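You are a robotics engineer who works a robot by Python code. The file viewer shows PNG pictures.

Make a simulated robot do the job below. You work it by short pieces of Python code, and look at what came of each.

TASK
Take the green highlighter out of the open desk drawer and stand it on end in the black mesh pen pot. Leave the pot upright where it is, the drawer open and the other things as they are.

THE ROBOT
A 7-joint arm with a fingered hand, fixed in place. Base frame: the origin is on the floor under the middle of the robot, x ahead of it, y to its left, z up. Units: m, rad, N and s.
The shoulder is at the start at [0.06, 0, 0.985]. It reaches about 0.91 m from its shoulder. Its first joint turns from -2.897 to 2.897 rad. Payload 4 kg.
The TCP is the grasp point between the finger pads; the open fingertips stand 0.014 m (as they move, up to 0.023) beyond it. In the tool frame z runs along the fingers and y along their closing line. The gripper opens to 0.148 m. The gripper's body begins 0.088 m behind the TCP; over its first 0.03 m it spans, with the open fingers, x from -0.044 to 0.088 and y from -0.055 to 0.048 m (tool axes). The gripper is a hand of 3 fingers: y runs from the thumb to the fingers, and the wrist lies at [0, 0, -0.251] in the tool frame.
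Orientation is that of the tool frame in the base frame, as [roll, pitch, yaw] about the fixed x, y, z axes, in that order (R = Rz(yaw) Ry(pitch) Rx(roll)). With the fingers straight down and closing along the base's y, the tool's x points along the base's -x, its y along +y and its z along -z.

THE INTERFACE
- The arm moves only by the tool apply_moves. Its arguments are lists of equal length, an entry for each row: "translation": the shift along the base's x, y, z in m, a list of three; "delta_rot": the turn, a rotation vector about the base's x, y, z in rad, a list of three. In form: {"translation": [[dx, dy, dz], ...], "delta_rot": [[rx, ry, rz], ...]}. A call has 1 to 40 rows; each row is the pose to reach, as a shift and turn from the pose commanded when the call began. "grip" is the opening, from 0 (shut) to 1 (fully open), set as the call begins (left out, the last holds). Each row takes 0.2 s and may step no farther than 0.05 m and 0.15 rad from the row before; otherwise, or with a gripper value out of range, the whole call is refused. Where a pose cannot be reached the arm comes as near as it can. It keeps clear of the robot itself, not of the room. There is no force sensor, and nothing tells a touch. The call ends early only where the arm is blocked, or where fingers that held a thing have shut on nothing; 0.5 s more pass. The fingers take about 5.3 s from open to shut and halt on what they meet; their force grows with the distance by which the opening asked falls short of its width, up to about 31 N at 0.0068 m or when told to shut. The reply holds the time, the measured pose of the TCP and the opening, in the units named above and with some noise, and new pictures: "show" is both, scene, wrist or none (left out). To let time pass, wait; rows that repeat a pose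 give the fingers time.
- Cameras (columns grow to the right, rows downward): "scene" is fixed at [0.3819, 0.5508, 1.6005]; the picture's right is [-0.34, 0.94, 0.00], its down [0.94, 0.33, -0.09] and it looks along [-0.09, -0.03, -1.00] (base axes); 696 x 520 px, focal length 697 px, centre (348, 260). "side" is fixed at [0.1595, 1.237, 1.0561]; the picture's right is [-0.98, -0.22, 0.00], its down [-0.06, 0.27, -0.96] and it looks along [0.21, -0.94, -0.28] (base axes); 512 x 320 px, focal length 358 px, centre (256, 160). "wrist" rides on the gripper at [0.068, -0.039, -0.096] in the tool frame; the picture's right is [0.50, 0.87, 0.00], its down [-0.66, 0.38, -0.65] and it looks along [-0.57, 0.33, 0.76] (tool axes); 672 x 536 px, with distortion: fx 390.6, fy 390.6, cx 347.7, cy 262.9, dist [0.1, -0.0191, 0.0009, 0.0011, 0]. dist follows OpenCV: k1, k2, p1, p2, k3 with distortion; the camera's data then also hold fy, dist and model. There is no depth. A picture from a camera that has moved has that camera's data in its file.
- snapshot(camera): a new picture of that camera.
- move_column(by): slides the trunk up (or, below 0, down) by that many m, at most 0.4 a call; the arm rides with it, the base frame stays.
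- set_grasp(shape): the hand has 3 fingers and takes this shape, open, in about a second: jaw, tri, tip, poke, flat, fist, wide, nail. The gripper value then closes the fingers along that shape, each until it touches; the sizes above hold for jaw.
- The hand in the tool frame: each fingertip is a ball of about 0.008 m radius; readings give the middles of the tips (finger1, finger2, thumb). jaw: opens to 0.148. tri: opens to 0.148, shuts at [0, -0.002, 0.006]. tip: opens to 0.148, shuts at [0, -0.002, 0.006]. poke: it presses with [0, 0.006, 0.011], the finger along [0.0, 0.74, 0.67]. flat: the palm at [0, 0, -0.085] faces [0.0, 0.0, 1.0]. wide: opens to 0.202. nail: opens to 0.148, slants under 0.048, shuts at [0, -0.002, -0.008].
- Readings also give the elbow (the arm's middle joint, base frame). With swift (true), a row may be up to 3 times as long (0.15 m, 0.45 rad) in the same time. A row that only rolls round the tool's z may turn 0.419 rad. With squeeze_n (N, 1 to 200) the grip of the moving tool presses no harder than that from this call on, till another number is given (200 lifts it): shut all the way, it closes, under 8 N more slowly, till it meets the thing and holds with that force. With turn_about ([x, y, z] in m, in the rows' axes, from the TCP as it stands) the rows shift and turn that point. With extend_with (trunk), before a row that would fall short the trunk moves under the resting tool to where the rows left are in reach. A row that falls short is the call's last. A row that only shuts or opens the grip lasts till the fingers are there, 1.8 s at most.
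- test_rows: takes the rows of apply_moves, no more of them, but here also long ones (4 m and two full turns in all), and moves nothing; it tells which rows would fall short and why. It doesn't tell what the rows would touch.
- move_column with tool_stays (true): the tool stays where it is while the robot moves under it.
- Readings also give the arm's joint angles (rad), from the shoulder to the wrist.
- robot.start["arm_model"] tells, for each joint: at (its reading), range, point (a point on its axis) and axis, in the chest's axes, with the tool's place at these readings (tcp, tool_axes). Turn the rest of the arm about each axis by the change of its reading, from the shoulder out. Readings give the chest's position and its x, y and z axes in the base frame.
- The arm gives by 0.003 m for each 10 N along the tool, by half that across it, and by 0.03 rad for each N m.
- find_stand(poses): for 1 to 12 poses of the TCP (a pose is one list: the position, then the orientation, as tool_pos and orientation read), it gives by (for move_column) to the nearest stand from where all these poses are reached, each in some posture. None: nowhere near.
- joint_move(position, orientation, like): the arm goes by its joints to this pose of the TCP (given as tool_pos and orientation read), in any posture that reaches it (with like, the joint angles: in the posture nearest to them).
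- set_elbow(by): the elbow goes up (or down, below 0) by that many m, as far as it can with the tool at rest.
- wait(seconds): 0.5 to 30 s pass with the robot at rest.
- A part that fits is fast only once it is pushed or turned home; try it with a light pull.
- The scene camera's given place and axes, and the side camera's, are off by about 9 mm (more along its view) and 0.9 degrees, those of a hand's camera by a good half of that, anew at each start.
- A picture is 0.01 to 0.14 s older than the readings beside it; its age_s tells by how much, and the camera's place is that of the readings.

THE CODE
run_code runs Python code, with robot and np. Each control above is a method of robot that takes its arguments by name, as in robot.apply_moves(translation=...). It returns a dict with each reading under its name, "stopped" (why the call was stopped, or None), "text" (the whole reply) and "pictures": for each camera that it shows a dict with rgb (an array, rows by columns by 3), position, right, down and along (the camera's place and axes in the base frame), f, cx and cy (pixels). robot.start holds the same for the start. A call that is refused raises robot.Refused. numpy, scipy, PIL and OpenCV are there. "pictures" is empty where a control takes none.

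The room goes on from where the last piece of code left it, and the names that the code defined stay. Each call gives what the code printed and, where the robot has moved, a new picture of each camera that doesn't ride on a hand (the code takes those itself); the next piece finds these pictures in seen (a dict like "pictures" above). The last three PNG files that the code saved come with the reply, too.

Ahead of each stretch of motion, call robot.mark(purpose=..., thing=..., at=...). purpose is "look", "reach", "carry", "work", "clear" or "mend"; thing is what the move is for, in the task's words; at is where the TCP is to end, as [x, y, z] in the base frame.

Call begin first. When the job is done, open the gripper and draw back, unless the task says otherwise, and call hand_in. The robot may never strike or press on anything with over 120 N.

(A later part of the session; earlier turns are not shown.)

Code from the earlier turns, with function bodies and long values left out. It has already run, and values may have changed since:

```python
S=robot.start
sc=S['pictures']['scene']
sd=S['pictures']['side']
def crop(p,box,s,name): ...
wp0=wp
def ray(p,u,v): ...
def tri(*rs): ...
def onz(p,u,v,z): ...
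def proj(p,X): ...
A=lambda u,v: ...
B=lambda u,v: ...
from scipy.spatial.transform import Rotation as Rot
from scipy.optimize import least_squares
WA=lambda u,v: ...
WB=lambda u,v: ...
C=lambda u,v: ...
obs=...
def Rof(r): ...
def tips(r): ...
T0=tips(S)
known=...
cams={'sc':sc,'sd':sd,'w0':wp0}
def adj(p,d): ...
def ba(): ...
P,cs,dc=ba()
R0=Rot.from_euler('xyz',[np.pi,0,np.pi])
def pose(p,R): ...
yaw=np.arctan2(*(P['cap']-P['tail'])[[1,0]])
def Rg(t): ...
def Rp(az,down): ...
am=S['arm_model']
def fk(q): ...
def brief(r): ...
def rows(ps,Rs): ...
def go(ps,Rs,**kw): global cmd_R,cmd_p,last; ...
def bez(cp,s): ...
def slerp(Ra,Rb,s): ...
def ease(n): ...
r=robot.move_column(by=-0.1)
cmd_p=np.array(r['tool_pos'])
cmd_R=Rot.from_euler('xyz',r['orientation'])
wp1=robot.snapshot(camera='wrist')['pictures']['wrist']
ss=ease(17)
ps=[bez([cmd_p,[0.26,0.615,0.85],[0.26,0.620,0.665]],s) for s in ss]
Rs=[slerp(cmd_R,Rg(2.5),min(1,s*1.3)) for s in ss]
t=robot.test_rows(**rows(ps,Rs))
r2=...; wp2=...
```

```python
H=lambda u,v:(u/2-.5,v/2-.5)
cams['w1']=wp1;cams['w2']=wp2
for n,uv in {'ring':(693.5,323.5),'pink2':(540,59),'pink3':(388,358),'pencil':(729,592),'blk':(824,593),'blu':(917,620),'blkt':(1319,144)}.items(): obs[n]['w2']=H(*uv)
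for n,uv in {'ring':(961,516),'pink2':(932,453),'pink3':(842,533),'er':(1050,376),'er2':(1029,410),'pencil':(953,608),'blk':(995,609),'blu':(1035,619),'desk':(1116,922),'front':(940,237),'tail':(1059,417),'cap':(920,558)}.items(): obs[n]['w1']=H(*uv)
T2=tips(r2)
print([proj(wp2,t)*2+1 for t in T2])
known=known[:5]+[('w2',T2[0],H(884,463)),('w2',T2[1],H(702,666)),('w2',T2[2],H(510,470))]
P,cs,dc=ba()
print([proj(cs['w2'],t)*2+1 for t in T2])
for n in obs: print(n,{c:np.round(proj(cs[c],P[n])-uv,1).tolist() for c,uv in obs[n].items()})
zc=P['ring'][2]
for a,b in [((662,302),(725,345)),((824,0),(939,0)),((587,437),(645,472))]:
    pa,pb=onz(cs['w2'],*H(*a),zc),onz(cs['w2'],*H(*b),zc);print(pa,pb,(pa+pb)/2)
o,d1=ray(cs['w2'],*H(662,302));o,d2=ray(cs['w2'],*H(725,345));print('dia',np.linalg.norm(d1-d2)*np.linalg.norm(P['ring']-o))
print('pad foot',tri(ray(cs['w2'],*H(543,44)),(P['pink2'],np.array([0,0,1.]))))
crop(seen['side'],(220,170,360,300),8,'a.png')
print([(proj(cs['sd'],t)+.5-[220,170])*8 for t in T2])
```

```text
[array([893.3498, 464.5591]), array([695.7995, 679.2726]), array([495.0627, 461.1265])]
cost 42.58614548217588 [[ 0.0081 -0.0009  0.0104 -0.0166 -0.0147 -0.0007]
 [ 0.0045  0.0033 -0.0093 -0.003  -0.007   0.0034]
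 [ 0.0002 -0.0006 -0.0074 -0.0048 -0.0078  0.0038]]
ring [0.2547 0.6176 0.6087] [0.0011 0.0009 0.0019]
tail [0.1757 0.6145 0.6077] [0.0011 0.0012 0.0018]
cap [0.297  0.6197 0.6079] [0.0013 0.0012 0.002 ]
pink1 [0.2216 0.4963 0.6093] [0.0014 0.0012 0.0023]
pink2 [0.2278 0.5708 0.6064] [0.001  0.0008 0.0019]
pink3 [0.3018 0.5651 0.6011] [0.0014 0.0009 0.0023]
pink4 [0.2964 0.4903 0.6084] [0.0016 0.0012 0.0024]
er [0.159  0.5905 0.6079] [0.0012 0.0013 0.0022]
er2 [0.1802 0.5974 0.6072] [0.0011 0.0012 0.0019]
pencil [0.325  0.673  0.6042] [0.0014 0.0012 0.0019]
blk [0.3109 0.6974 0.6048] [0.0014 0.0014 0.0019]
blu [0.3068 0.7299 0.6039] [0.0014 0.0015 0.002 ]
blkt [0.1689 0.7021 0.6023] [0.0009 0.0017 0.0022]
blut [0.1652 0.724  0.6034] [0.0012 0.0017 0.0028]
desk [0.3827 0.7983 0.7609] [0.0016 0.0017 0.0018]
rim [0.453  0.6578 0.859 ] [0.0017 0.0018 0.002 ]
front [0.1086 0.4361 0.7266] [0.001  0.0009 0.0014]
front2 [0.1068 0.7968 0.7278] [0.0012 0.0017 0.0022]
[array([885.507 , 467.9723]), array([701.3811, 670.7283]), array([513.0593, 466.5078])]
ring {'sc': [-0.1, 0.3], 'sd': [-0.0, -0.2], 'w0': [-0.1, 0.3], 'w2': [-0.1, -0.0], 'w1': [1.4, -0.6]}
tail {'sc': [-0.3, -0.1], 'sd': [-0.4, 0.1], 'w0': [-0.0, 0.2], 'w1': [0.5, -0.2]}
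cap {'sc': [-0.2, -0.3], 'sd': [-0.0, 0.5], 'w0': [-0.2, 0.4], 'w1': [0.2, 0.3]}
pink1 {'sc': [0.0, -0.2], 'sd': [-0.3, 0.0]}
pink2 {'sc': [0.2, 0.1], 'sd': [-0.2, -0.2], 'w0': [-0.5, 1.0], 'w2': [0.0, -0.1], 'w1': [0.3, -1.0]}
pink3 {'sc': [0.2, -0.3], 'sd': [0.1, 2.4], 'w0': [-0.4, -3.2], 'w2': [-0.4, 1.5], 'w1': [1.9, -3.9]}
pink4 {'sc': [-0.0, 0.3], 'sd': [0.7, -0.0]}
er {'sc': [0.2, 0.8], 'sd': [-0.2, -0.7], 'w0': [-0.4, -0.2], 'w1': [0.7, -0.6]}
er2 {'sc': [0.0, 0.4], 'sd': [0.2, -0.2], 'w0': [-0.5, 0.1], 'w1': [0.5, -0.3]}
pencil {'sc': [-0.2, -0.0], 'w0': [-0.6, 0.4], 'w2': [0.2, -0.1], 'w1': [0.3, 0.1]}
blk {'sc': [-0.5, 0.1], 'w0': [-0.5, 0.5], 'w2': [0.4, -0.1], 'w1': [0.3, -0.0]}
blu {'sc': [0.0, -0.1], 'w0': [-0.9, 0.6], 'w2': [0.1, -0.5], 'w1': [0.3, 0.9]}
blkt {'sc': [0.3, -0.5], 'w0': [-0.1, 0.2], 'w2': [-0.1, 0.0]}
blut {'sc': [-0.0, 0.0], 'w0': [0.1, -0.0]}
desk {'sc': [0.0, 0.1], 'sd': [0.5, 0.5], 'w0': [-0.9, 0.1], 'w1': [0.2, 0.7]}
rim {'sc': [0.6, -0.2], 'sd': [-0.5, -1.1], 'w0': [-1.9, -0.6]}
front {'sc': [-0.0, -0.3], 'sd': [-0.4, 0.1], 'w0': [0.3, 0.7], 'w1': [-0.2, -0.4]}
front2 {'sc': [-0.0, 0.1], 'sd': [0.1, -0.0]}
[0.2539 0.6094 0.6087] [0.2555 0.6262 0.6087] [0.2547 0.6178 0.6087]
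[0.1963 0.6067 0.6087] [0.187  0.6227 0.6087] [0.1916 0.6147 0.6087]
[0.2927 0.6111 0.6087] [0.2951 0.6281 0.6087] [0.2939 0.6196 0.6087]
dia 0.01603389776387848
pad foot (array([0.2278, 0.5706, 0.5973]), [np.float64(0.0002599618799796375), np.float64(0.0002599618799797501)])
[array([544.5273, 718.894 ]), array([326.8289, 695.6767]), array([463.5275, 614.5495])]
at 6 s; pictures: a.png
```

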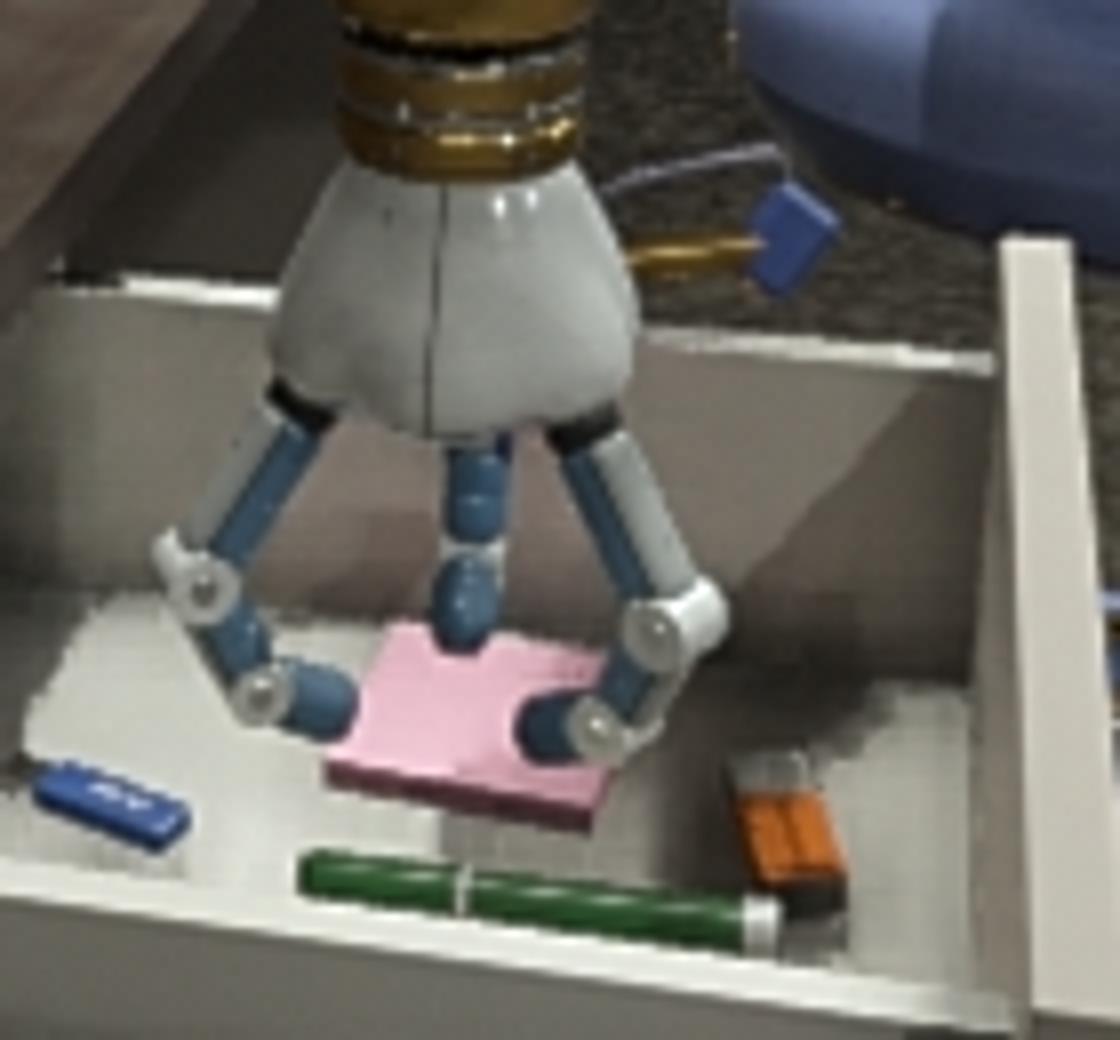

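```python
del obs['pink3']['w2']
known+= [('sd',T2[i],(220+u/8-.5,170+v/8-.5)) for i,(u,v) in enumerate([(548,728),(326,706),(462,620)])]
P,cs,dc=ba()
zc=P['ring'][2]
for a,b in [((662,302),(725,345)),((824,0),(939,0)),((587,437),(645,472))]:
    pa,pb=onz(cs['w2'],*H(*a),zc),onz(cs['w2'],*H(*b),zc);print(pa,pb,(pa+pb)/2)
print('pad foot',tri(ray(cs['w2'],*H(543,44)),(P['pink2'],np.array([0,0,1.]))))
print([(proj(cs['sd'],t)+.5-[220,170])*8 for t in T2],[proj(cs['w2'],t)*2+1 for t in T2])
# pot
for uv in [(262,1060),(577,1060),(419,901),(419,1219)]: print(onz(cs['sc'],*A(*uv),P['rim'][2]))
print(onz(cs['sc'],*A(389,1013),P['desk'][2]+.008))
```

```text
cost 30.884168557480294 [[ 0.0078 -0.0012  0.0112 -0.0167 -0.0145 -0.0006]
 [ 0.0049  0.0025 -0.0076 -0.0027 -0.0071  0.0051]
 [ 0.0001 -0.0006 -0.0073 -0.0057 -0.0076  0.0046]]
ring [0.2545 0.6173 0.6098] [0.0008 0.0007 0.0013]
tail [0.1759 0.6141 0.609 ] [0.0009 0.001  0.0014]
cap [0.297  0.6193 0.6092] [0.001  0.001  0.0017]
pink1 [0.2218 0.4963 0.6108] [0.0012 0.0012 0.002 ]
pink2 [0.2277 0.5709 0.6074] [0.0008 0.0007 0.0015]
pink3 [0.3028 0.5646 0.6088] [0.0011 0.001  0.0015]
pink4 [0.2964 0.4902 0.61  ] [0.0013 0.0012 0.0021]
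er [0.1592 0.5902 0.6091] [0.001  0.0011 0.0018]
er2 [0.1803 0.597  0.6085] [0.0009 0.001  0.0014]
pencil [0.3249 0.6728 0.6049] [0.0011 0.001  0.0015]
blk [0.3108 0.6971 0.6054] [0.0011 0.0011 0.0015]
blu [0.3068 0.7295 0.6046] [0.0011 0.0012 0.0015]
blkt [0.1692 0.7017 0.603 ] [0.0008 0.0015 0.0019]
blut [0.1655 0.7235 0.6049] [0.001  0.0014 0.0025]
desk [0.3825 0.7974 0.7621] [0.0012 0.0014 0.0014]
rim [0.4526 0.6573 0.8599] [0.0014 0.0017 0.0017]
front [0.1088 0.4361 0.7274] [0.0008 0.0008 0.0013]
front2 [0.1072 0.7961 0.7289] [0.0011 0.0014 0.0017]
[0.2535 0.6092 0.6098] [0.2552 0.6259 0.6098] [0.2544 0.6176 0.6098]
[0.1964 0.6065 0.6098] [0.1872 0.6224 0.6098] [0.1918 0.6145 0.6098]
[0.2921 0.6108 0.6098] [0.2944 0.6278 0.6098] [0.2933 0.6193 0.6098]
pad foot (array([0.2277, 0.5707, 0.5982]), [np.float64(0.00022708292444252858), np.float64(0.0002270829244427503)])
[array([544.7355, 724.7653]), array([326.4666, 701.7717]), array([463.4484, 619.9427])] [array([885.9799, 467.1622]), array([701.7378, 670.1503]), array([513.197 , 465.9818])]
[0.4668 0.6188 0.8599]
[0.4393 0.695  0.8599]
[0.4147 0.6435 0.8599]
[0.4911 0.6701 0.8599]
[0.4527 0.6565 0.7701]
at 6 s; pictures: none, as the robot has not moved
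```

```python
yaw=0.045
G=np.array([0.268,0.6236,0.6018])
ss=ease(7)
ps=[bez([cmd_p,[G[0],G[1],0.64],[G[0],G[1],0.615],G],s) for s in ss];Rs=[slerp(cmd_R,Rg(1.3),s) for s in ss]
t=robot.test_rows(**rows(ps,Rs));print(t['text'])
if 'would fall short: row' not in t['text']:
    robot.mark(purpose='reach',thing='green highlighter',at=G.tolist())
    r3=go(ps,Rs,grip=0.039/0.148)
    wp3=robot.snapshot(camera='wrist')['pictures']['wrist']
    crop(wp3,(0,0,672,536),2,'a.png')
    crop(robot.snapshot(camera='side')['pictures']['side'],(220,190,360,320),8,'b.png')
```

```text
every row is in reach
fingertips at the last pose, as now bent (base frame): [[0.24, 0.638, 0.609], [0.294, 0.641, 0.609], [0.269, 0.592, 0.608]]
time: 8.3
tool_pos: [0.2694, 0.626, 0.6092]
orientation: [3.112, 0.013, -3.099]
width: 0.0409
shape: nail
fingertips: [[0.024, 0.0142, -0.0084], [-0.022, 0.0131, -0.0117], [0.0003, -0.0278, -0.0084]]
joint angles: [-1.21, 1.33, 0.14, 0.581, -0.145, 1.206, -0.325]
elbow: [0.1757, 0.3178, 0.9303]
joints allow a turn about the tool's z of: [3.491, -2.793]
trunk travel left (down, up): [-0.32, 0.27]
chest position: [-0.0001, -0.0007, 0.8868]
chest axes: [[1.0, -0.0002, 0.0004], [0.0002, 1.0, 0.0008], [-0.0004, -0.0008, 1.0]]
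at 8 s; pictures: scene, side, a.png, b.png
```

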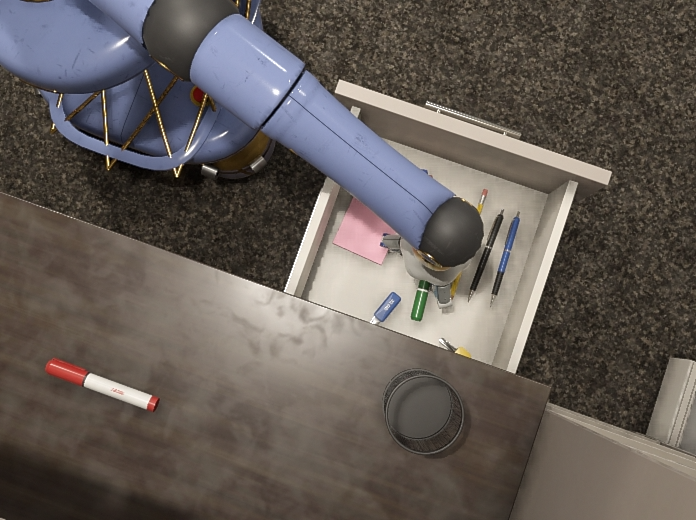

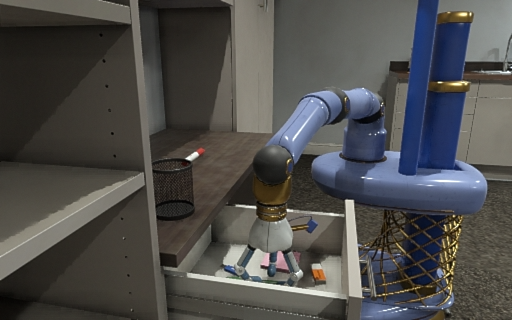

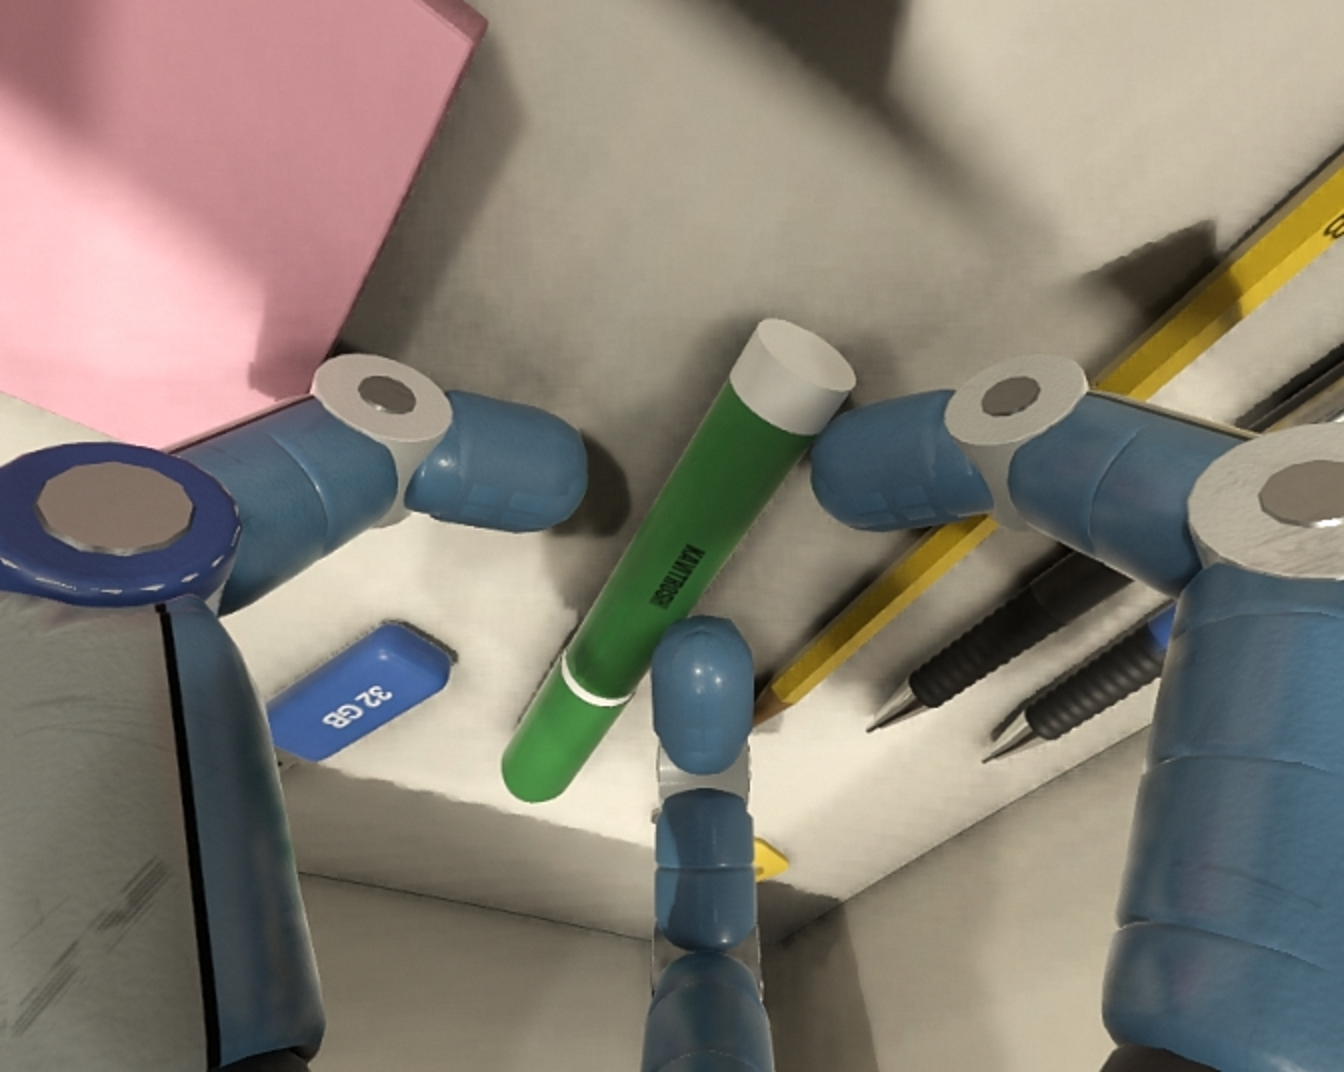

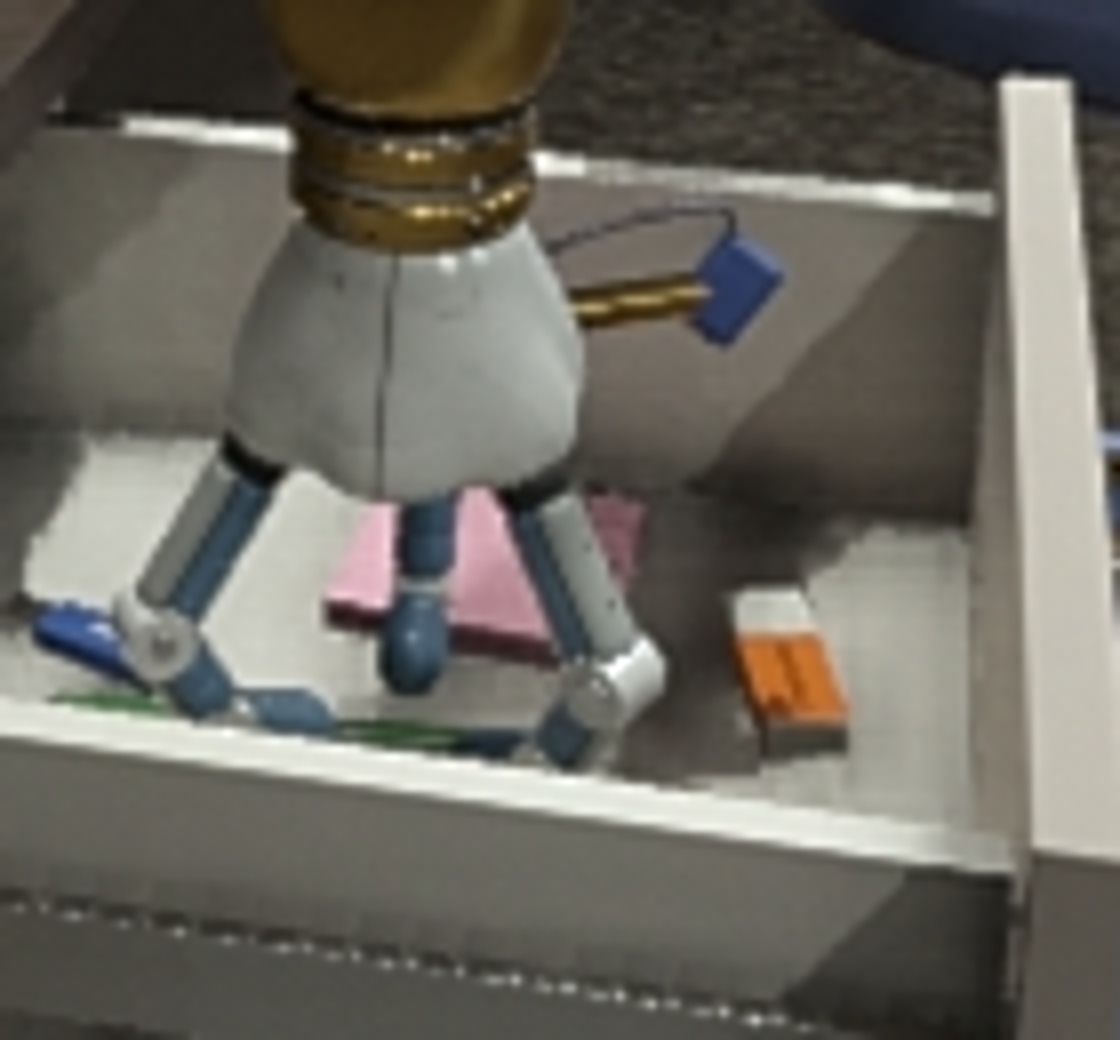

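```python
w3=adj(wp3,dc[2])
for n,uv in [('tail',(806,357)),('ring',(598,673)),('cap',(531,780))]: print(n,onz(w3,*H(*uv),0.609))
for n in ('pink2','blk','blu','pencil'): print(n,proj(w3,P[n])*2+1)
print(tips(r3))
crop(seen['scene'],(320,150,540,400),4,'a.png')
print(onz(cs['sc'],416.5,319,0.609),onz(cs['sc'],423.5,290,0.609))
print(tri(ray(cs['sc'],423.5,290),ray(w3,*H(598,673))))
```

```text
tail [0.24   0.6254 0.609 ]
ring [0.3205 0.6337 0.609 ]
cap [0.3649 0.639  0.609 ]
pink2 [467.2107  17.4696]
blk [865.8979 725.0077]
blu [982.0044 754.4944]
pencil [743.136  721.6082]
[[0.2447 0.6389 0.6177]
 [0.2907 0.6397 0.6216]
 [0.2702 0.598  0.6168]]
[0.3583 0.6374 0.609 ] [0.3167 0.6333 0.609 ]
(array([0.3171, 0.6327, 0.6117]), [np.float64(0.00046368953900590527), np.float64(0.00046368953900584125)])
at 8 s; pictures: a.png
```

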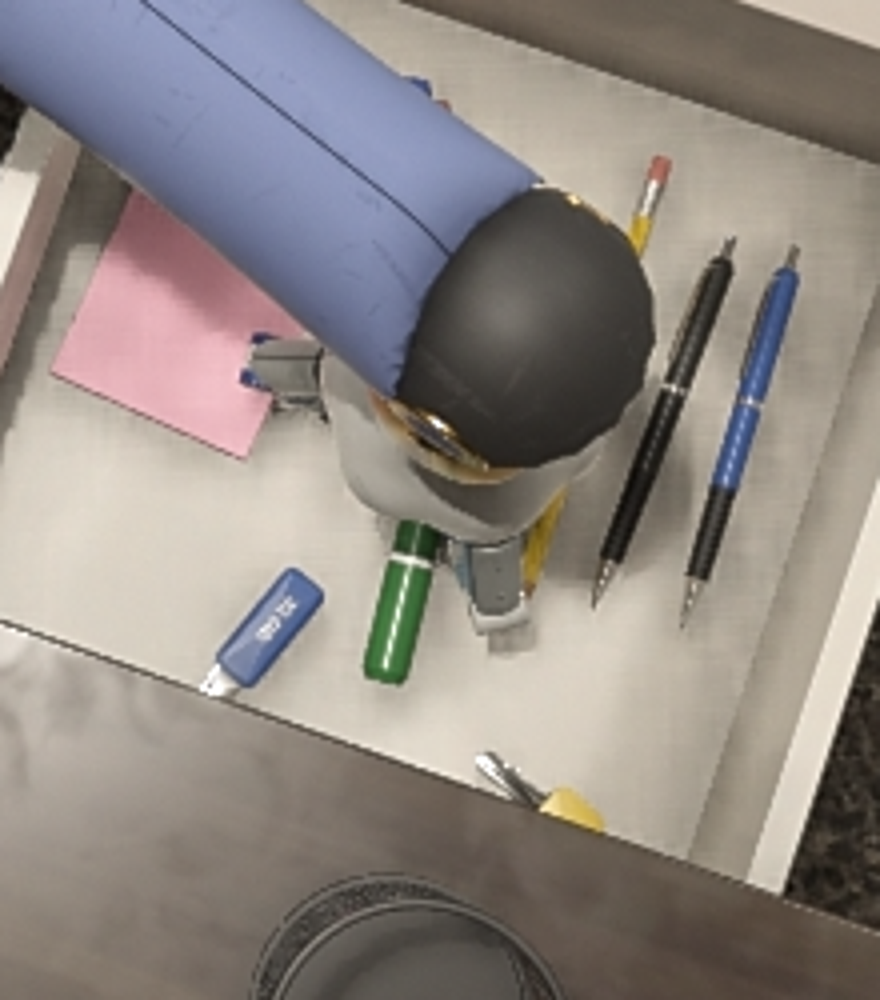

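```python
yaw=0.105
robot.mark(purpose='mend',thing='green highlighter',at=[0.267,0.633,0.628])
ps=[np.array(p) for p in ([0.268,0.6236,0.609],[0.268,0.6238,0.618],[0.268,0.6255,0.625],[0.2675,0.630,0.628],[0.267,0.6335,0.628])]
Rs=[slerp(cmd_R,Rg(2.5),s) for s in (0,0,0.2,0.65,1)]
print(robot.test_rows(**rows(ps+[np.array([0.267,0.6335,0.602])],Rs+[Rs[-1]]))['text'])
r4=go(ps,Rs)
wp4=robot.snapshot(camera='wrist')['pictures']['wrist']
crop(wp4,(0,0,672,536),2,'a.png')
```

```text
every row is in reach
fingertips at the last pose, as now bent (base frame): [[0.241, 0.645, 0.61], [0.287, 0.648, 0.614], [0.27, 0.605, 0.608]]
time: 9.7
tool_pos: [0.2671, 0.6339, 0.627]
orientation: [3.102, -0.003, -3.034]
width: 0.0397
shape: nail
fingertips: [[0.024, 0.0142, -0.0084], [-0.0235, 0.014, -0.008], [0.0003, -0.0278, -0.0084]]
joint angles: [-1.21, 1.339, 0.159, 0.504, -0.141, 1.269, -0.393]
elbow: [0.1751, 0.3143, 0.9277]
joints allow a turn about the tool's z of: [3.491, -2.618]
trunk travel left (down, up): [-0.32, 0.27]
chest position: [-0.0006, -0.0004, 0.8858]
chest axes: [[1.0, 0.0, 0.0], [0.0, 1.0, -0.0004], [0.0, 0.0004, 1.0]]
at 10 s; pictures: scene, side, a.png
```

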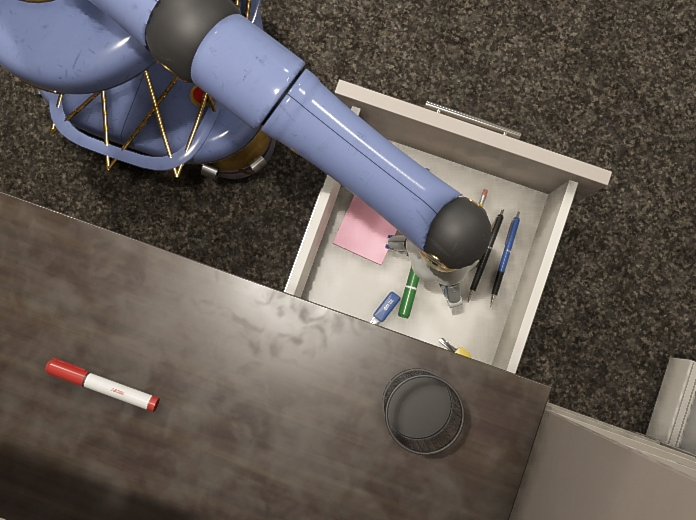

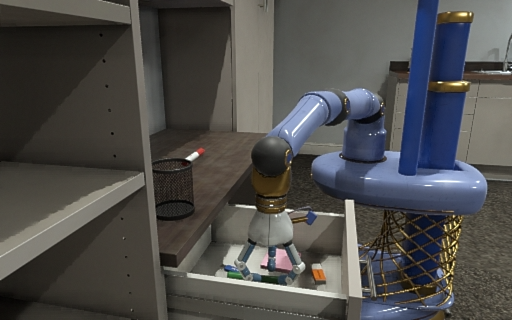

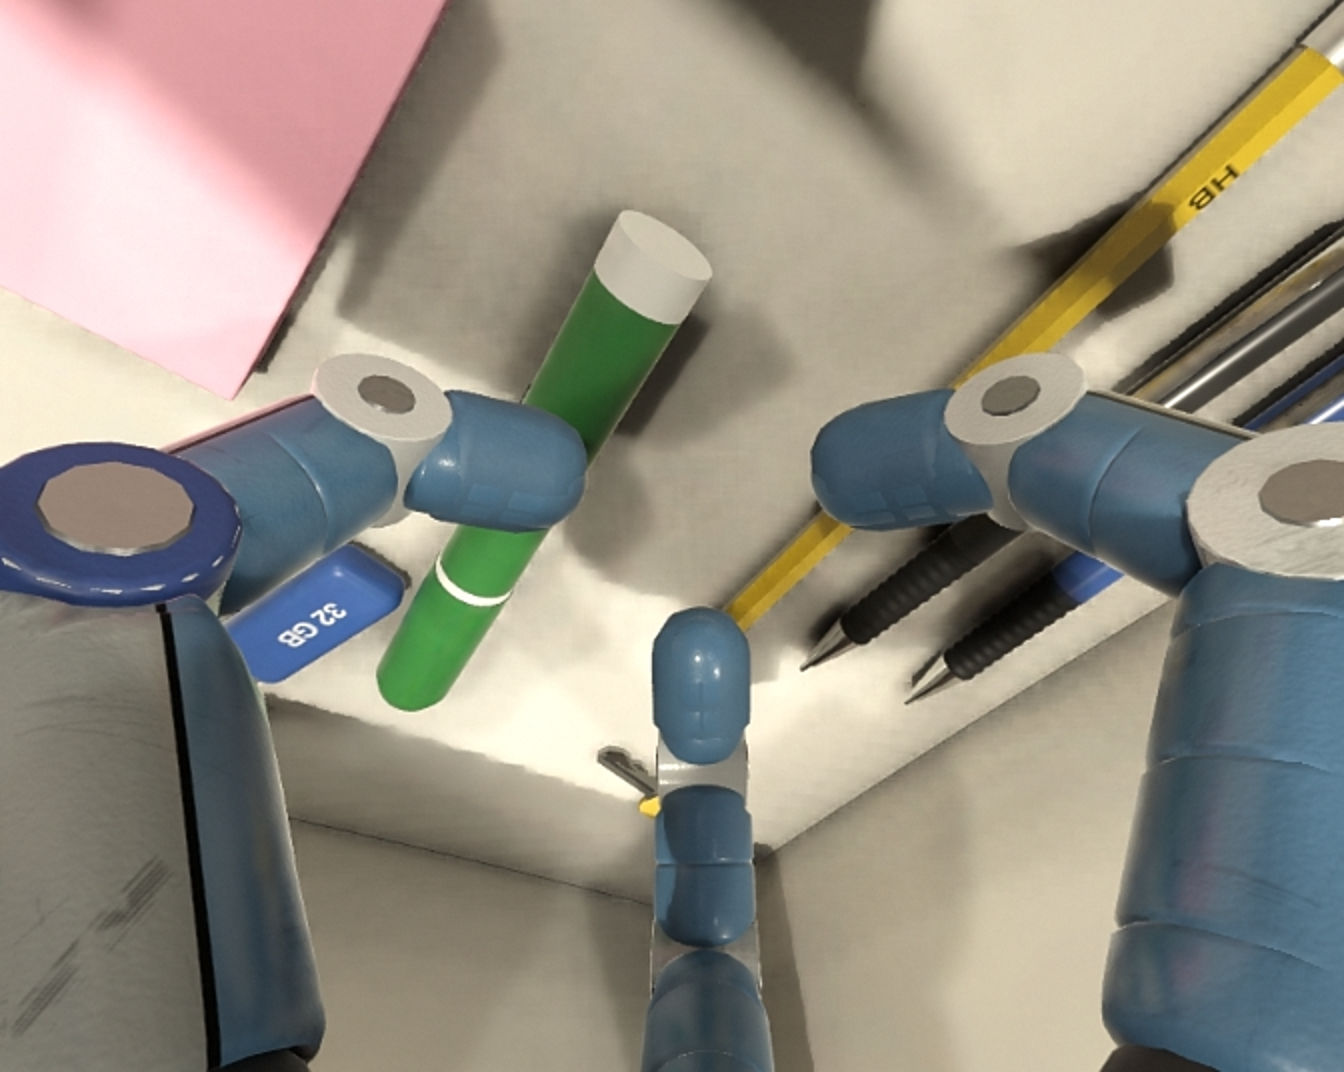

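```python
w4=adj(wp4,dc[2])
Q={}
for n,uv in [('tail',(665,247)),('ring',(474,574)),('cap',(411,686))]: Q[n]=onz(w4,*H(*uv),0.609);print(n,Q[n])
for n in ('pink3','blk','blu'): print(n,proj(w4,P[n])*2+1)
print(tri(ray(cs['sc'],411,287.5),ray(w4,*H(474,574))))
print(np.arctan2(*(Q['cap']-Q['tail'])[[1,0]]))
import time; time.sleep(0.5)
wq=robot.snapshot(camera='wrist')['pictures']['wrist']
def green(p):
    a=p['rgb'].astype(int);m=(a[...,1]>a[...,0]+20)&(a[...,1]>a[...,2]+20);v,u=np.nonzero(m);return u.mean(),v.mean(),len(u)
print(green(wp4),green(wq))
crop(seen['scene'],(320,150,540,400),4,'a.png')
```

```text
tail [0.2397 0.6086 0.609 ]
ring [0.3199 0.6146 0.609 ]
cap [0.3624 0.6187 0.609 ]
pink3 [235.5242 398.7879]
blk [799.8828 670.3528]
blu [903.9547 702.3494]
(array([0.3195, 0.6151, 0.6094]), [np.float64(0.0005690165350196227), np.float64(0.0005690165350196968)])
0.08218682051181461
(np.float64(257.9728327228327), np.float64(250.11935286935287), 6552) (np.float64(257.9669421487603), np.float64(250.0788184879094), 6534)
at 10 s; pictures: a.png
```

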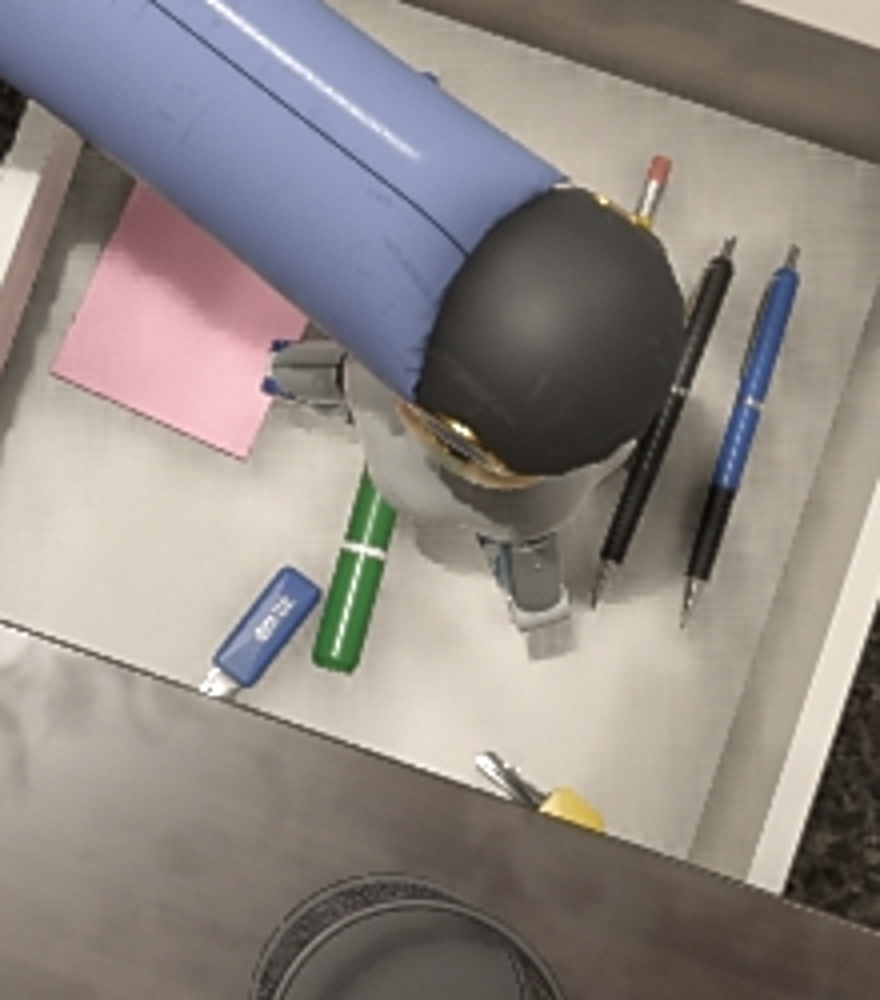

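```python
def in_tool(r,X): return (np.asarray(X)-r['tool_pos'])@Rof(r)
def on_tool_plane(r,cam,uv,n,c):
    o,d=ray(cam,*uv);o=in_tool(r,o);d=d@Rof(r);n=np.array(n);return o+d*(c-o@n)/(d@n)
print(on_tool_plane(r4,w4,H(383,398),[1,0,0],0.008),on_tool_plane(r4,w4,H(115,510),[1,0,0],0.011))
yaw=0.08
G=np.array([0.269,0.6178,0.6025])
ss=ease(8)
ps=[bez([cmd_p,[G[0],G[1],0.629],[G[0],G[1],0.626],[G[0],G[1],0.615],G],s) for s in ss];Rs=[slerp(cmd_R,Rg(1.0),min(1,1.5*s)) for s in ss]
print(np.array(ps))
t=robot.test_rows(**rows(ps,Rs));print(t['text'])
if 'would fall short: row' not in t['text']:
    robot.mark(purpose='reach',thing='green highlighter',at=G.tolist())
    r5=go(ps,Rs)
    wp5=robot.snapshot(camera='wrist')['pictures']['wrist']
    crop(wp5,(0,0,672,536),2,'a.png')
```

```text
[ 0.008  -0.0497 -0.016 ] [ 0.011  -0.0625 -0.0483]
[[0.2675 0.6295 0.6282]
 [0.2681 0.6246 0.6278]
 [0.2686 0.6208 0.6261]
 [0.2689 0.6188 0.6227]
 [0.269  0.618  0.6175]
 [0.269  0.6178 0.6115]
 [0.269  0.6178 0.606 ]
 [0.269  0.6178 0.6025]]
every row is in reach
fingertips at the last pose, as now bent (base frame): [[0.244, 0.63, 0.61], [0.292, 0.634, 0.61], [0.271, 0.59, 0.609]]
time: 11.8
tool_pos: [0.2682, 0.6175, 0.6037]
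orientation: [3.131, 0.005, -3.056]
width: 0.0395
shape: nail
fingertips: [[0.024, 0.0142, -0.0084], [-0.0235, 0.014, -0.008], [0.0003, -0.0278, -0.0084]]
joint angles: [-1.201, 1.307, 0.145, 0.639, -0.15, 1.189, -0.363]
elbow: [0.1776, 0.3134, 0.9382]
joints allow a turn about the tool's z of: [3.491, -2.793]
trunk travel left (down, up): [-0.32, 0.27]
chest position: [-0.0007, -0.0008, 0.8859]
chest axes: [[1.0, 0.0, 0.0002], [0.0, 1.0, 0.0002], [-0.0002, -0.0002, 1.0]]
at 12 s; pictures: scene, side, a.png
```

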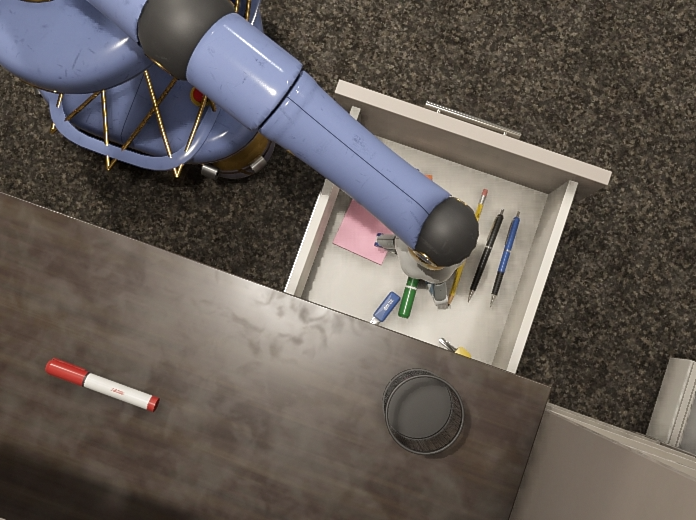

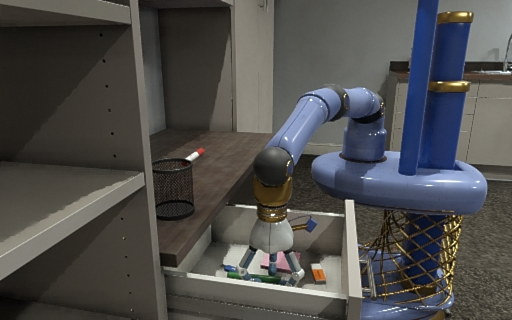

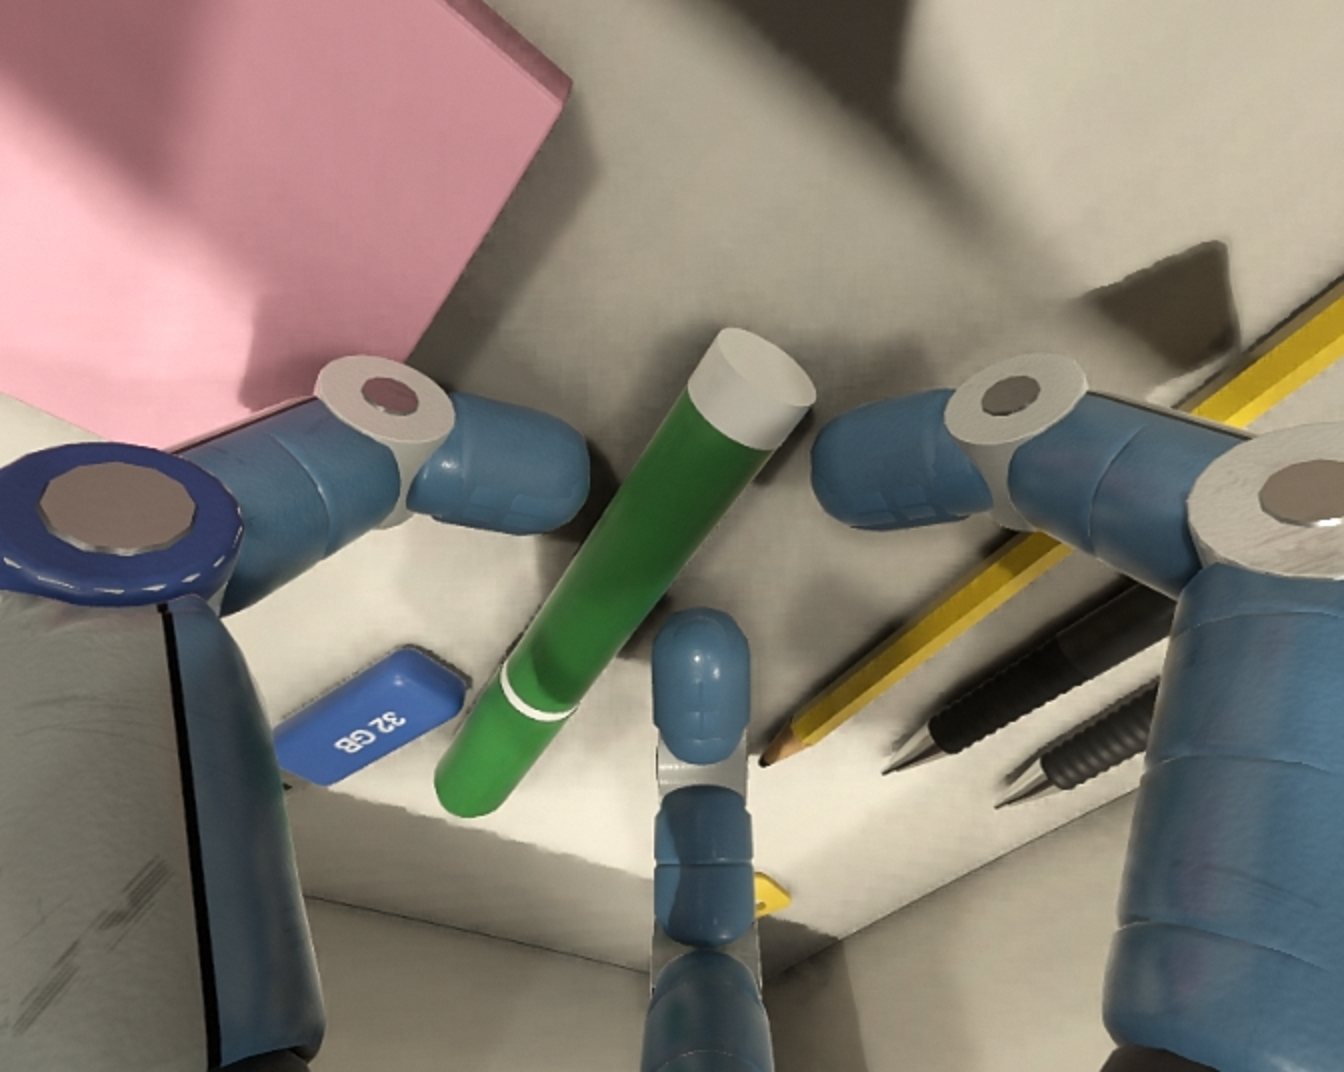

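```python
r6=go([cmd_p],[cmd_R],grip=0,squeeze_n=5)
wp6=robot.snapshot(camera='wrist')['pictures']['wrist']
crop(wp6,(0,0,672,536),2,'a.png')
if 0.02<r6['width']<0.033:
    robot.mark(purpose='carry',thing='green highlighter',at=[0.265,0.615,0.64])
    ps=[cmd_p+d for d in ([0,0,0.006],[0,0,0.014],[0,0,0.022],[-0.001,-0.001,0.030],[-0.004,-0.003,0.038])]
    r7=go(ps,[cmd_R]*5)
    wp7=robot.snapshot(camera='wrist')['pictures']['wrist']
    crop(wp7,(0,0,672,536),2,'b.png')
    sd7=robot.snapshot(camera='side')['pictures']['side']
    crop(sd7,(210,180,350,310),8,'c.png')
```

```text
time: 13.9
tool_pos: [0.2688, 0.6175, 0.6015]
orientation: [3.123, 0.002, -3.056]
width: 0.0179
shape: nail
fingertips: [[0.0087, 0.0068, -0.0087], [-0.013, 0.0081, -0.01], [-0.0005, -0.0214, -0.0081]]
joint angles: [-1.197, 1.306, 0.147, 0.653, -0.148, 1.173, -0.363]
elbow: [0.177, 0.3122, 0.9392]
joints allow a turn about the tool's z of: [3.491, -2.793]
trunk travel left (down, up): [-0.32, 0.27]
chest position: [-0.0006, -0.0005, 0.8858]
chest axes: [[1.0, 0.0, 0.0], [0.0, 1.0, -0.0003], [0.0, 0.0003, 1.0]]
at 14 s; pictures: scene, side, a.png
```

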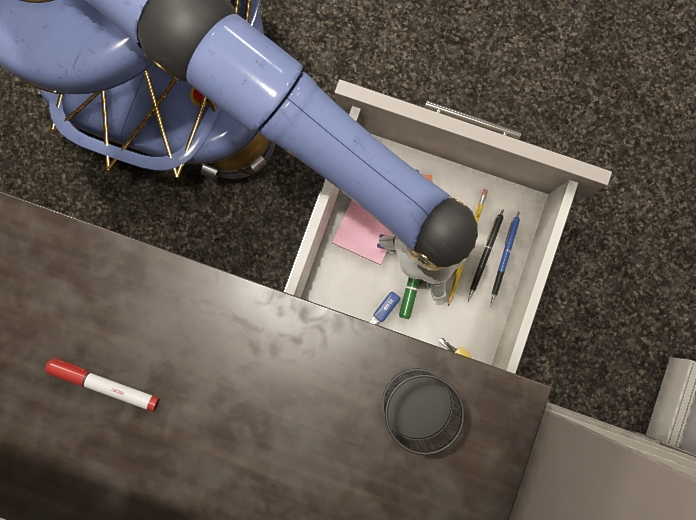

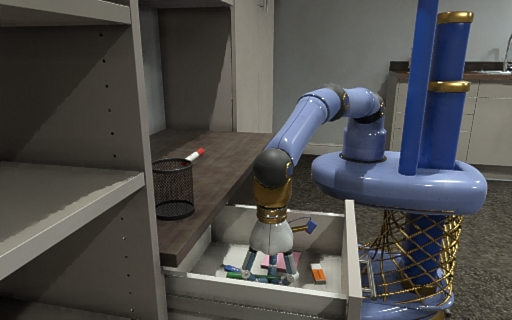

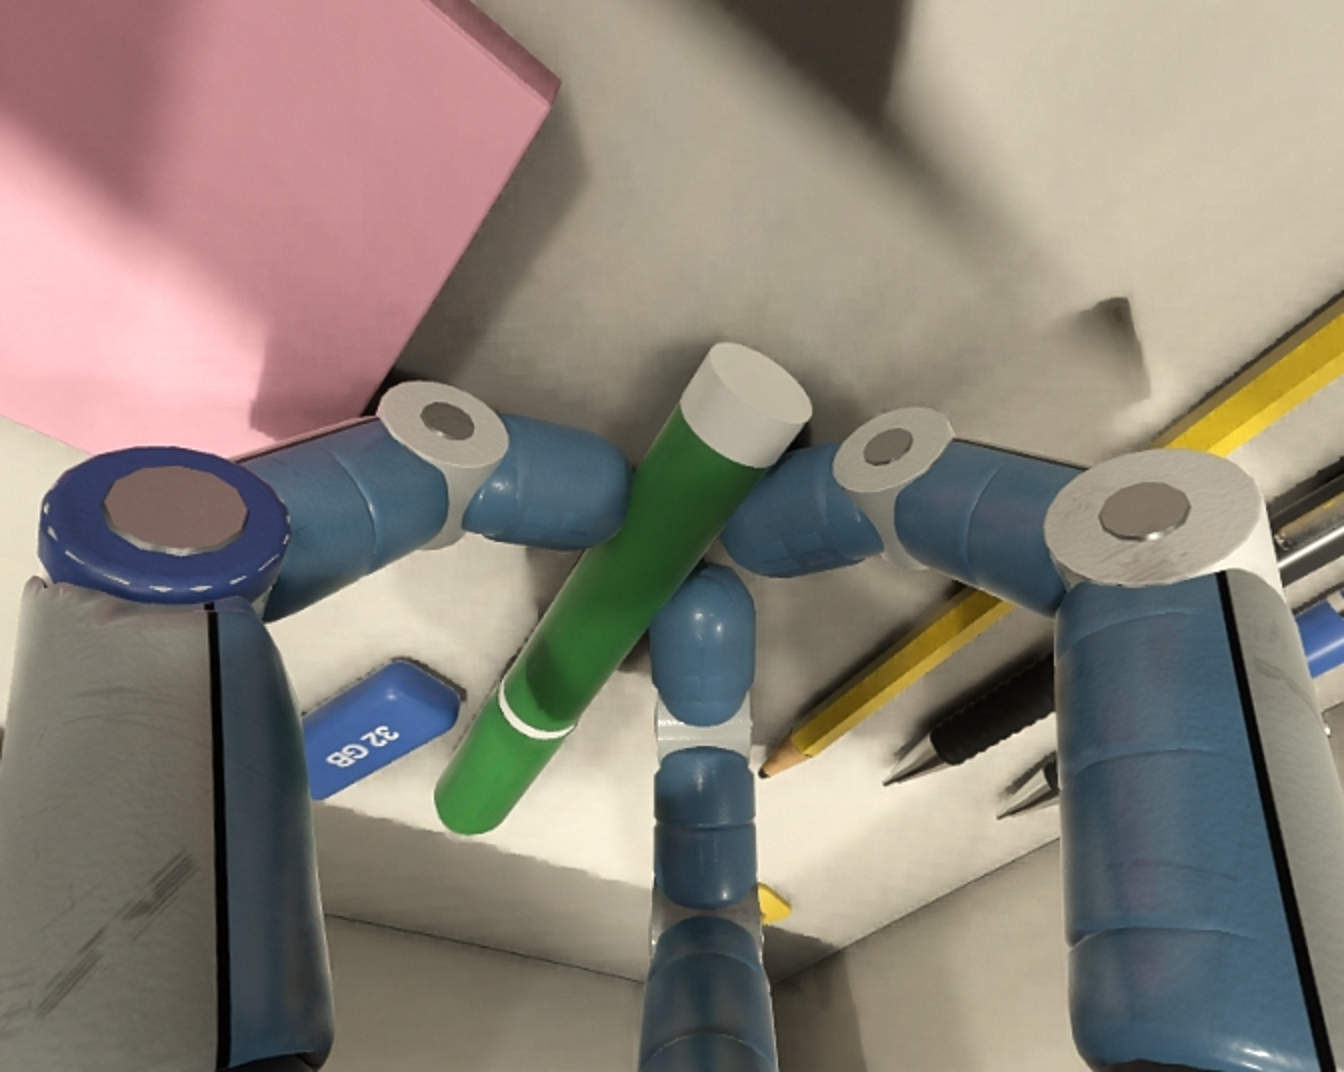

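```python
robot.mark(purpose='carry',thing='green highlighter',at=[0.26,0.608,0.665])
ps=[cmd_p+d for d in ([0,0,0.006],[0,0,0.014],[0,0,0.022],[-0.001,-0.001,0.032],[-0.004,-0.004,0.046],[-0.009,-0.010,0.062])]
r7=go(ps,[cmd_R]*6)
wp7=robot.snapshot(camera='wrist')['pictures']['wrist']
crop(wp7,(0,0,672,536),2,'b.png')
sd7=robot.snapshot(camera='side')['pictures']['side']
crop(sd7,(210,170,350,300),8,'c.png')
```

```text
time: 15.7
tool_pos: [0.2603, 0.6089, 0.6632]
orientation: [3.123, 0.005, -3.057]
width: 0.0173
shape: nail
fingertips: [[0.0087, 0.0068, -0.0087], [-0.0122, 0.0071, -0.011], [-0.0005, -0.0214, -0.0081]]
joint angles: [-1.192, 1.134, 0.154, 0.806, -0.145, 1.192, -0.346]
elbow: [0.1733, 0.2979, 0.9963]
joints allow a turn about the tool's z of: [3.665, -2.793]
trunk travel left (down, up): [-0.32, 0.27]
chest position: [-0.0006, -0.0005, 0.8858]
chest axes: [[1.0, 0.0, 0.0], [0.0, 1.0, -0.0002], [0.0, 0.0002, 1.0]]
at 16 s; pictures: scene, side, b.png, c.png
```

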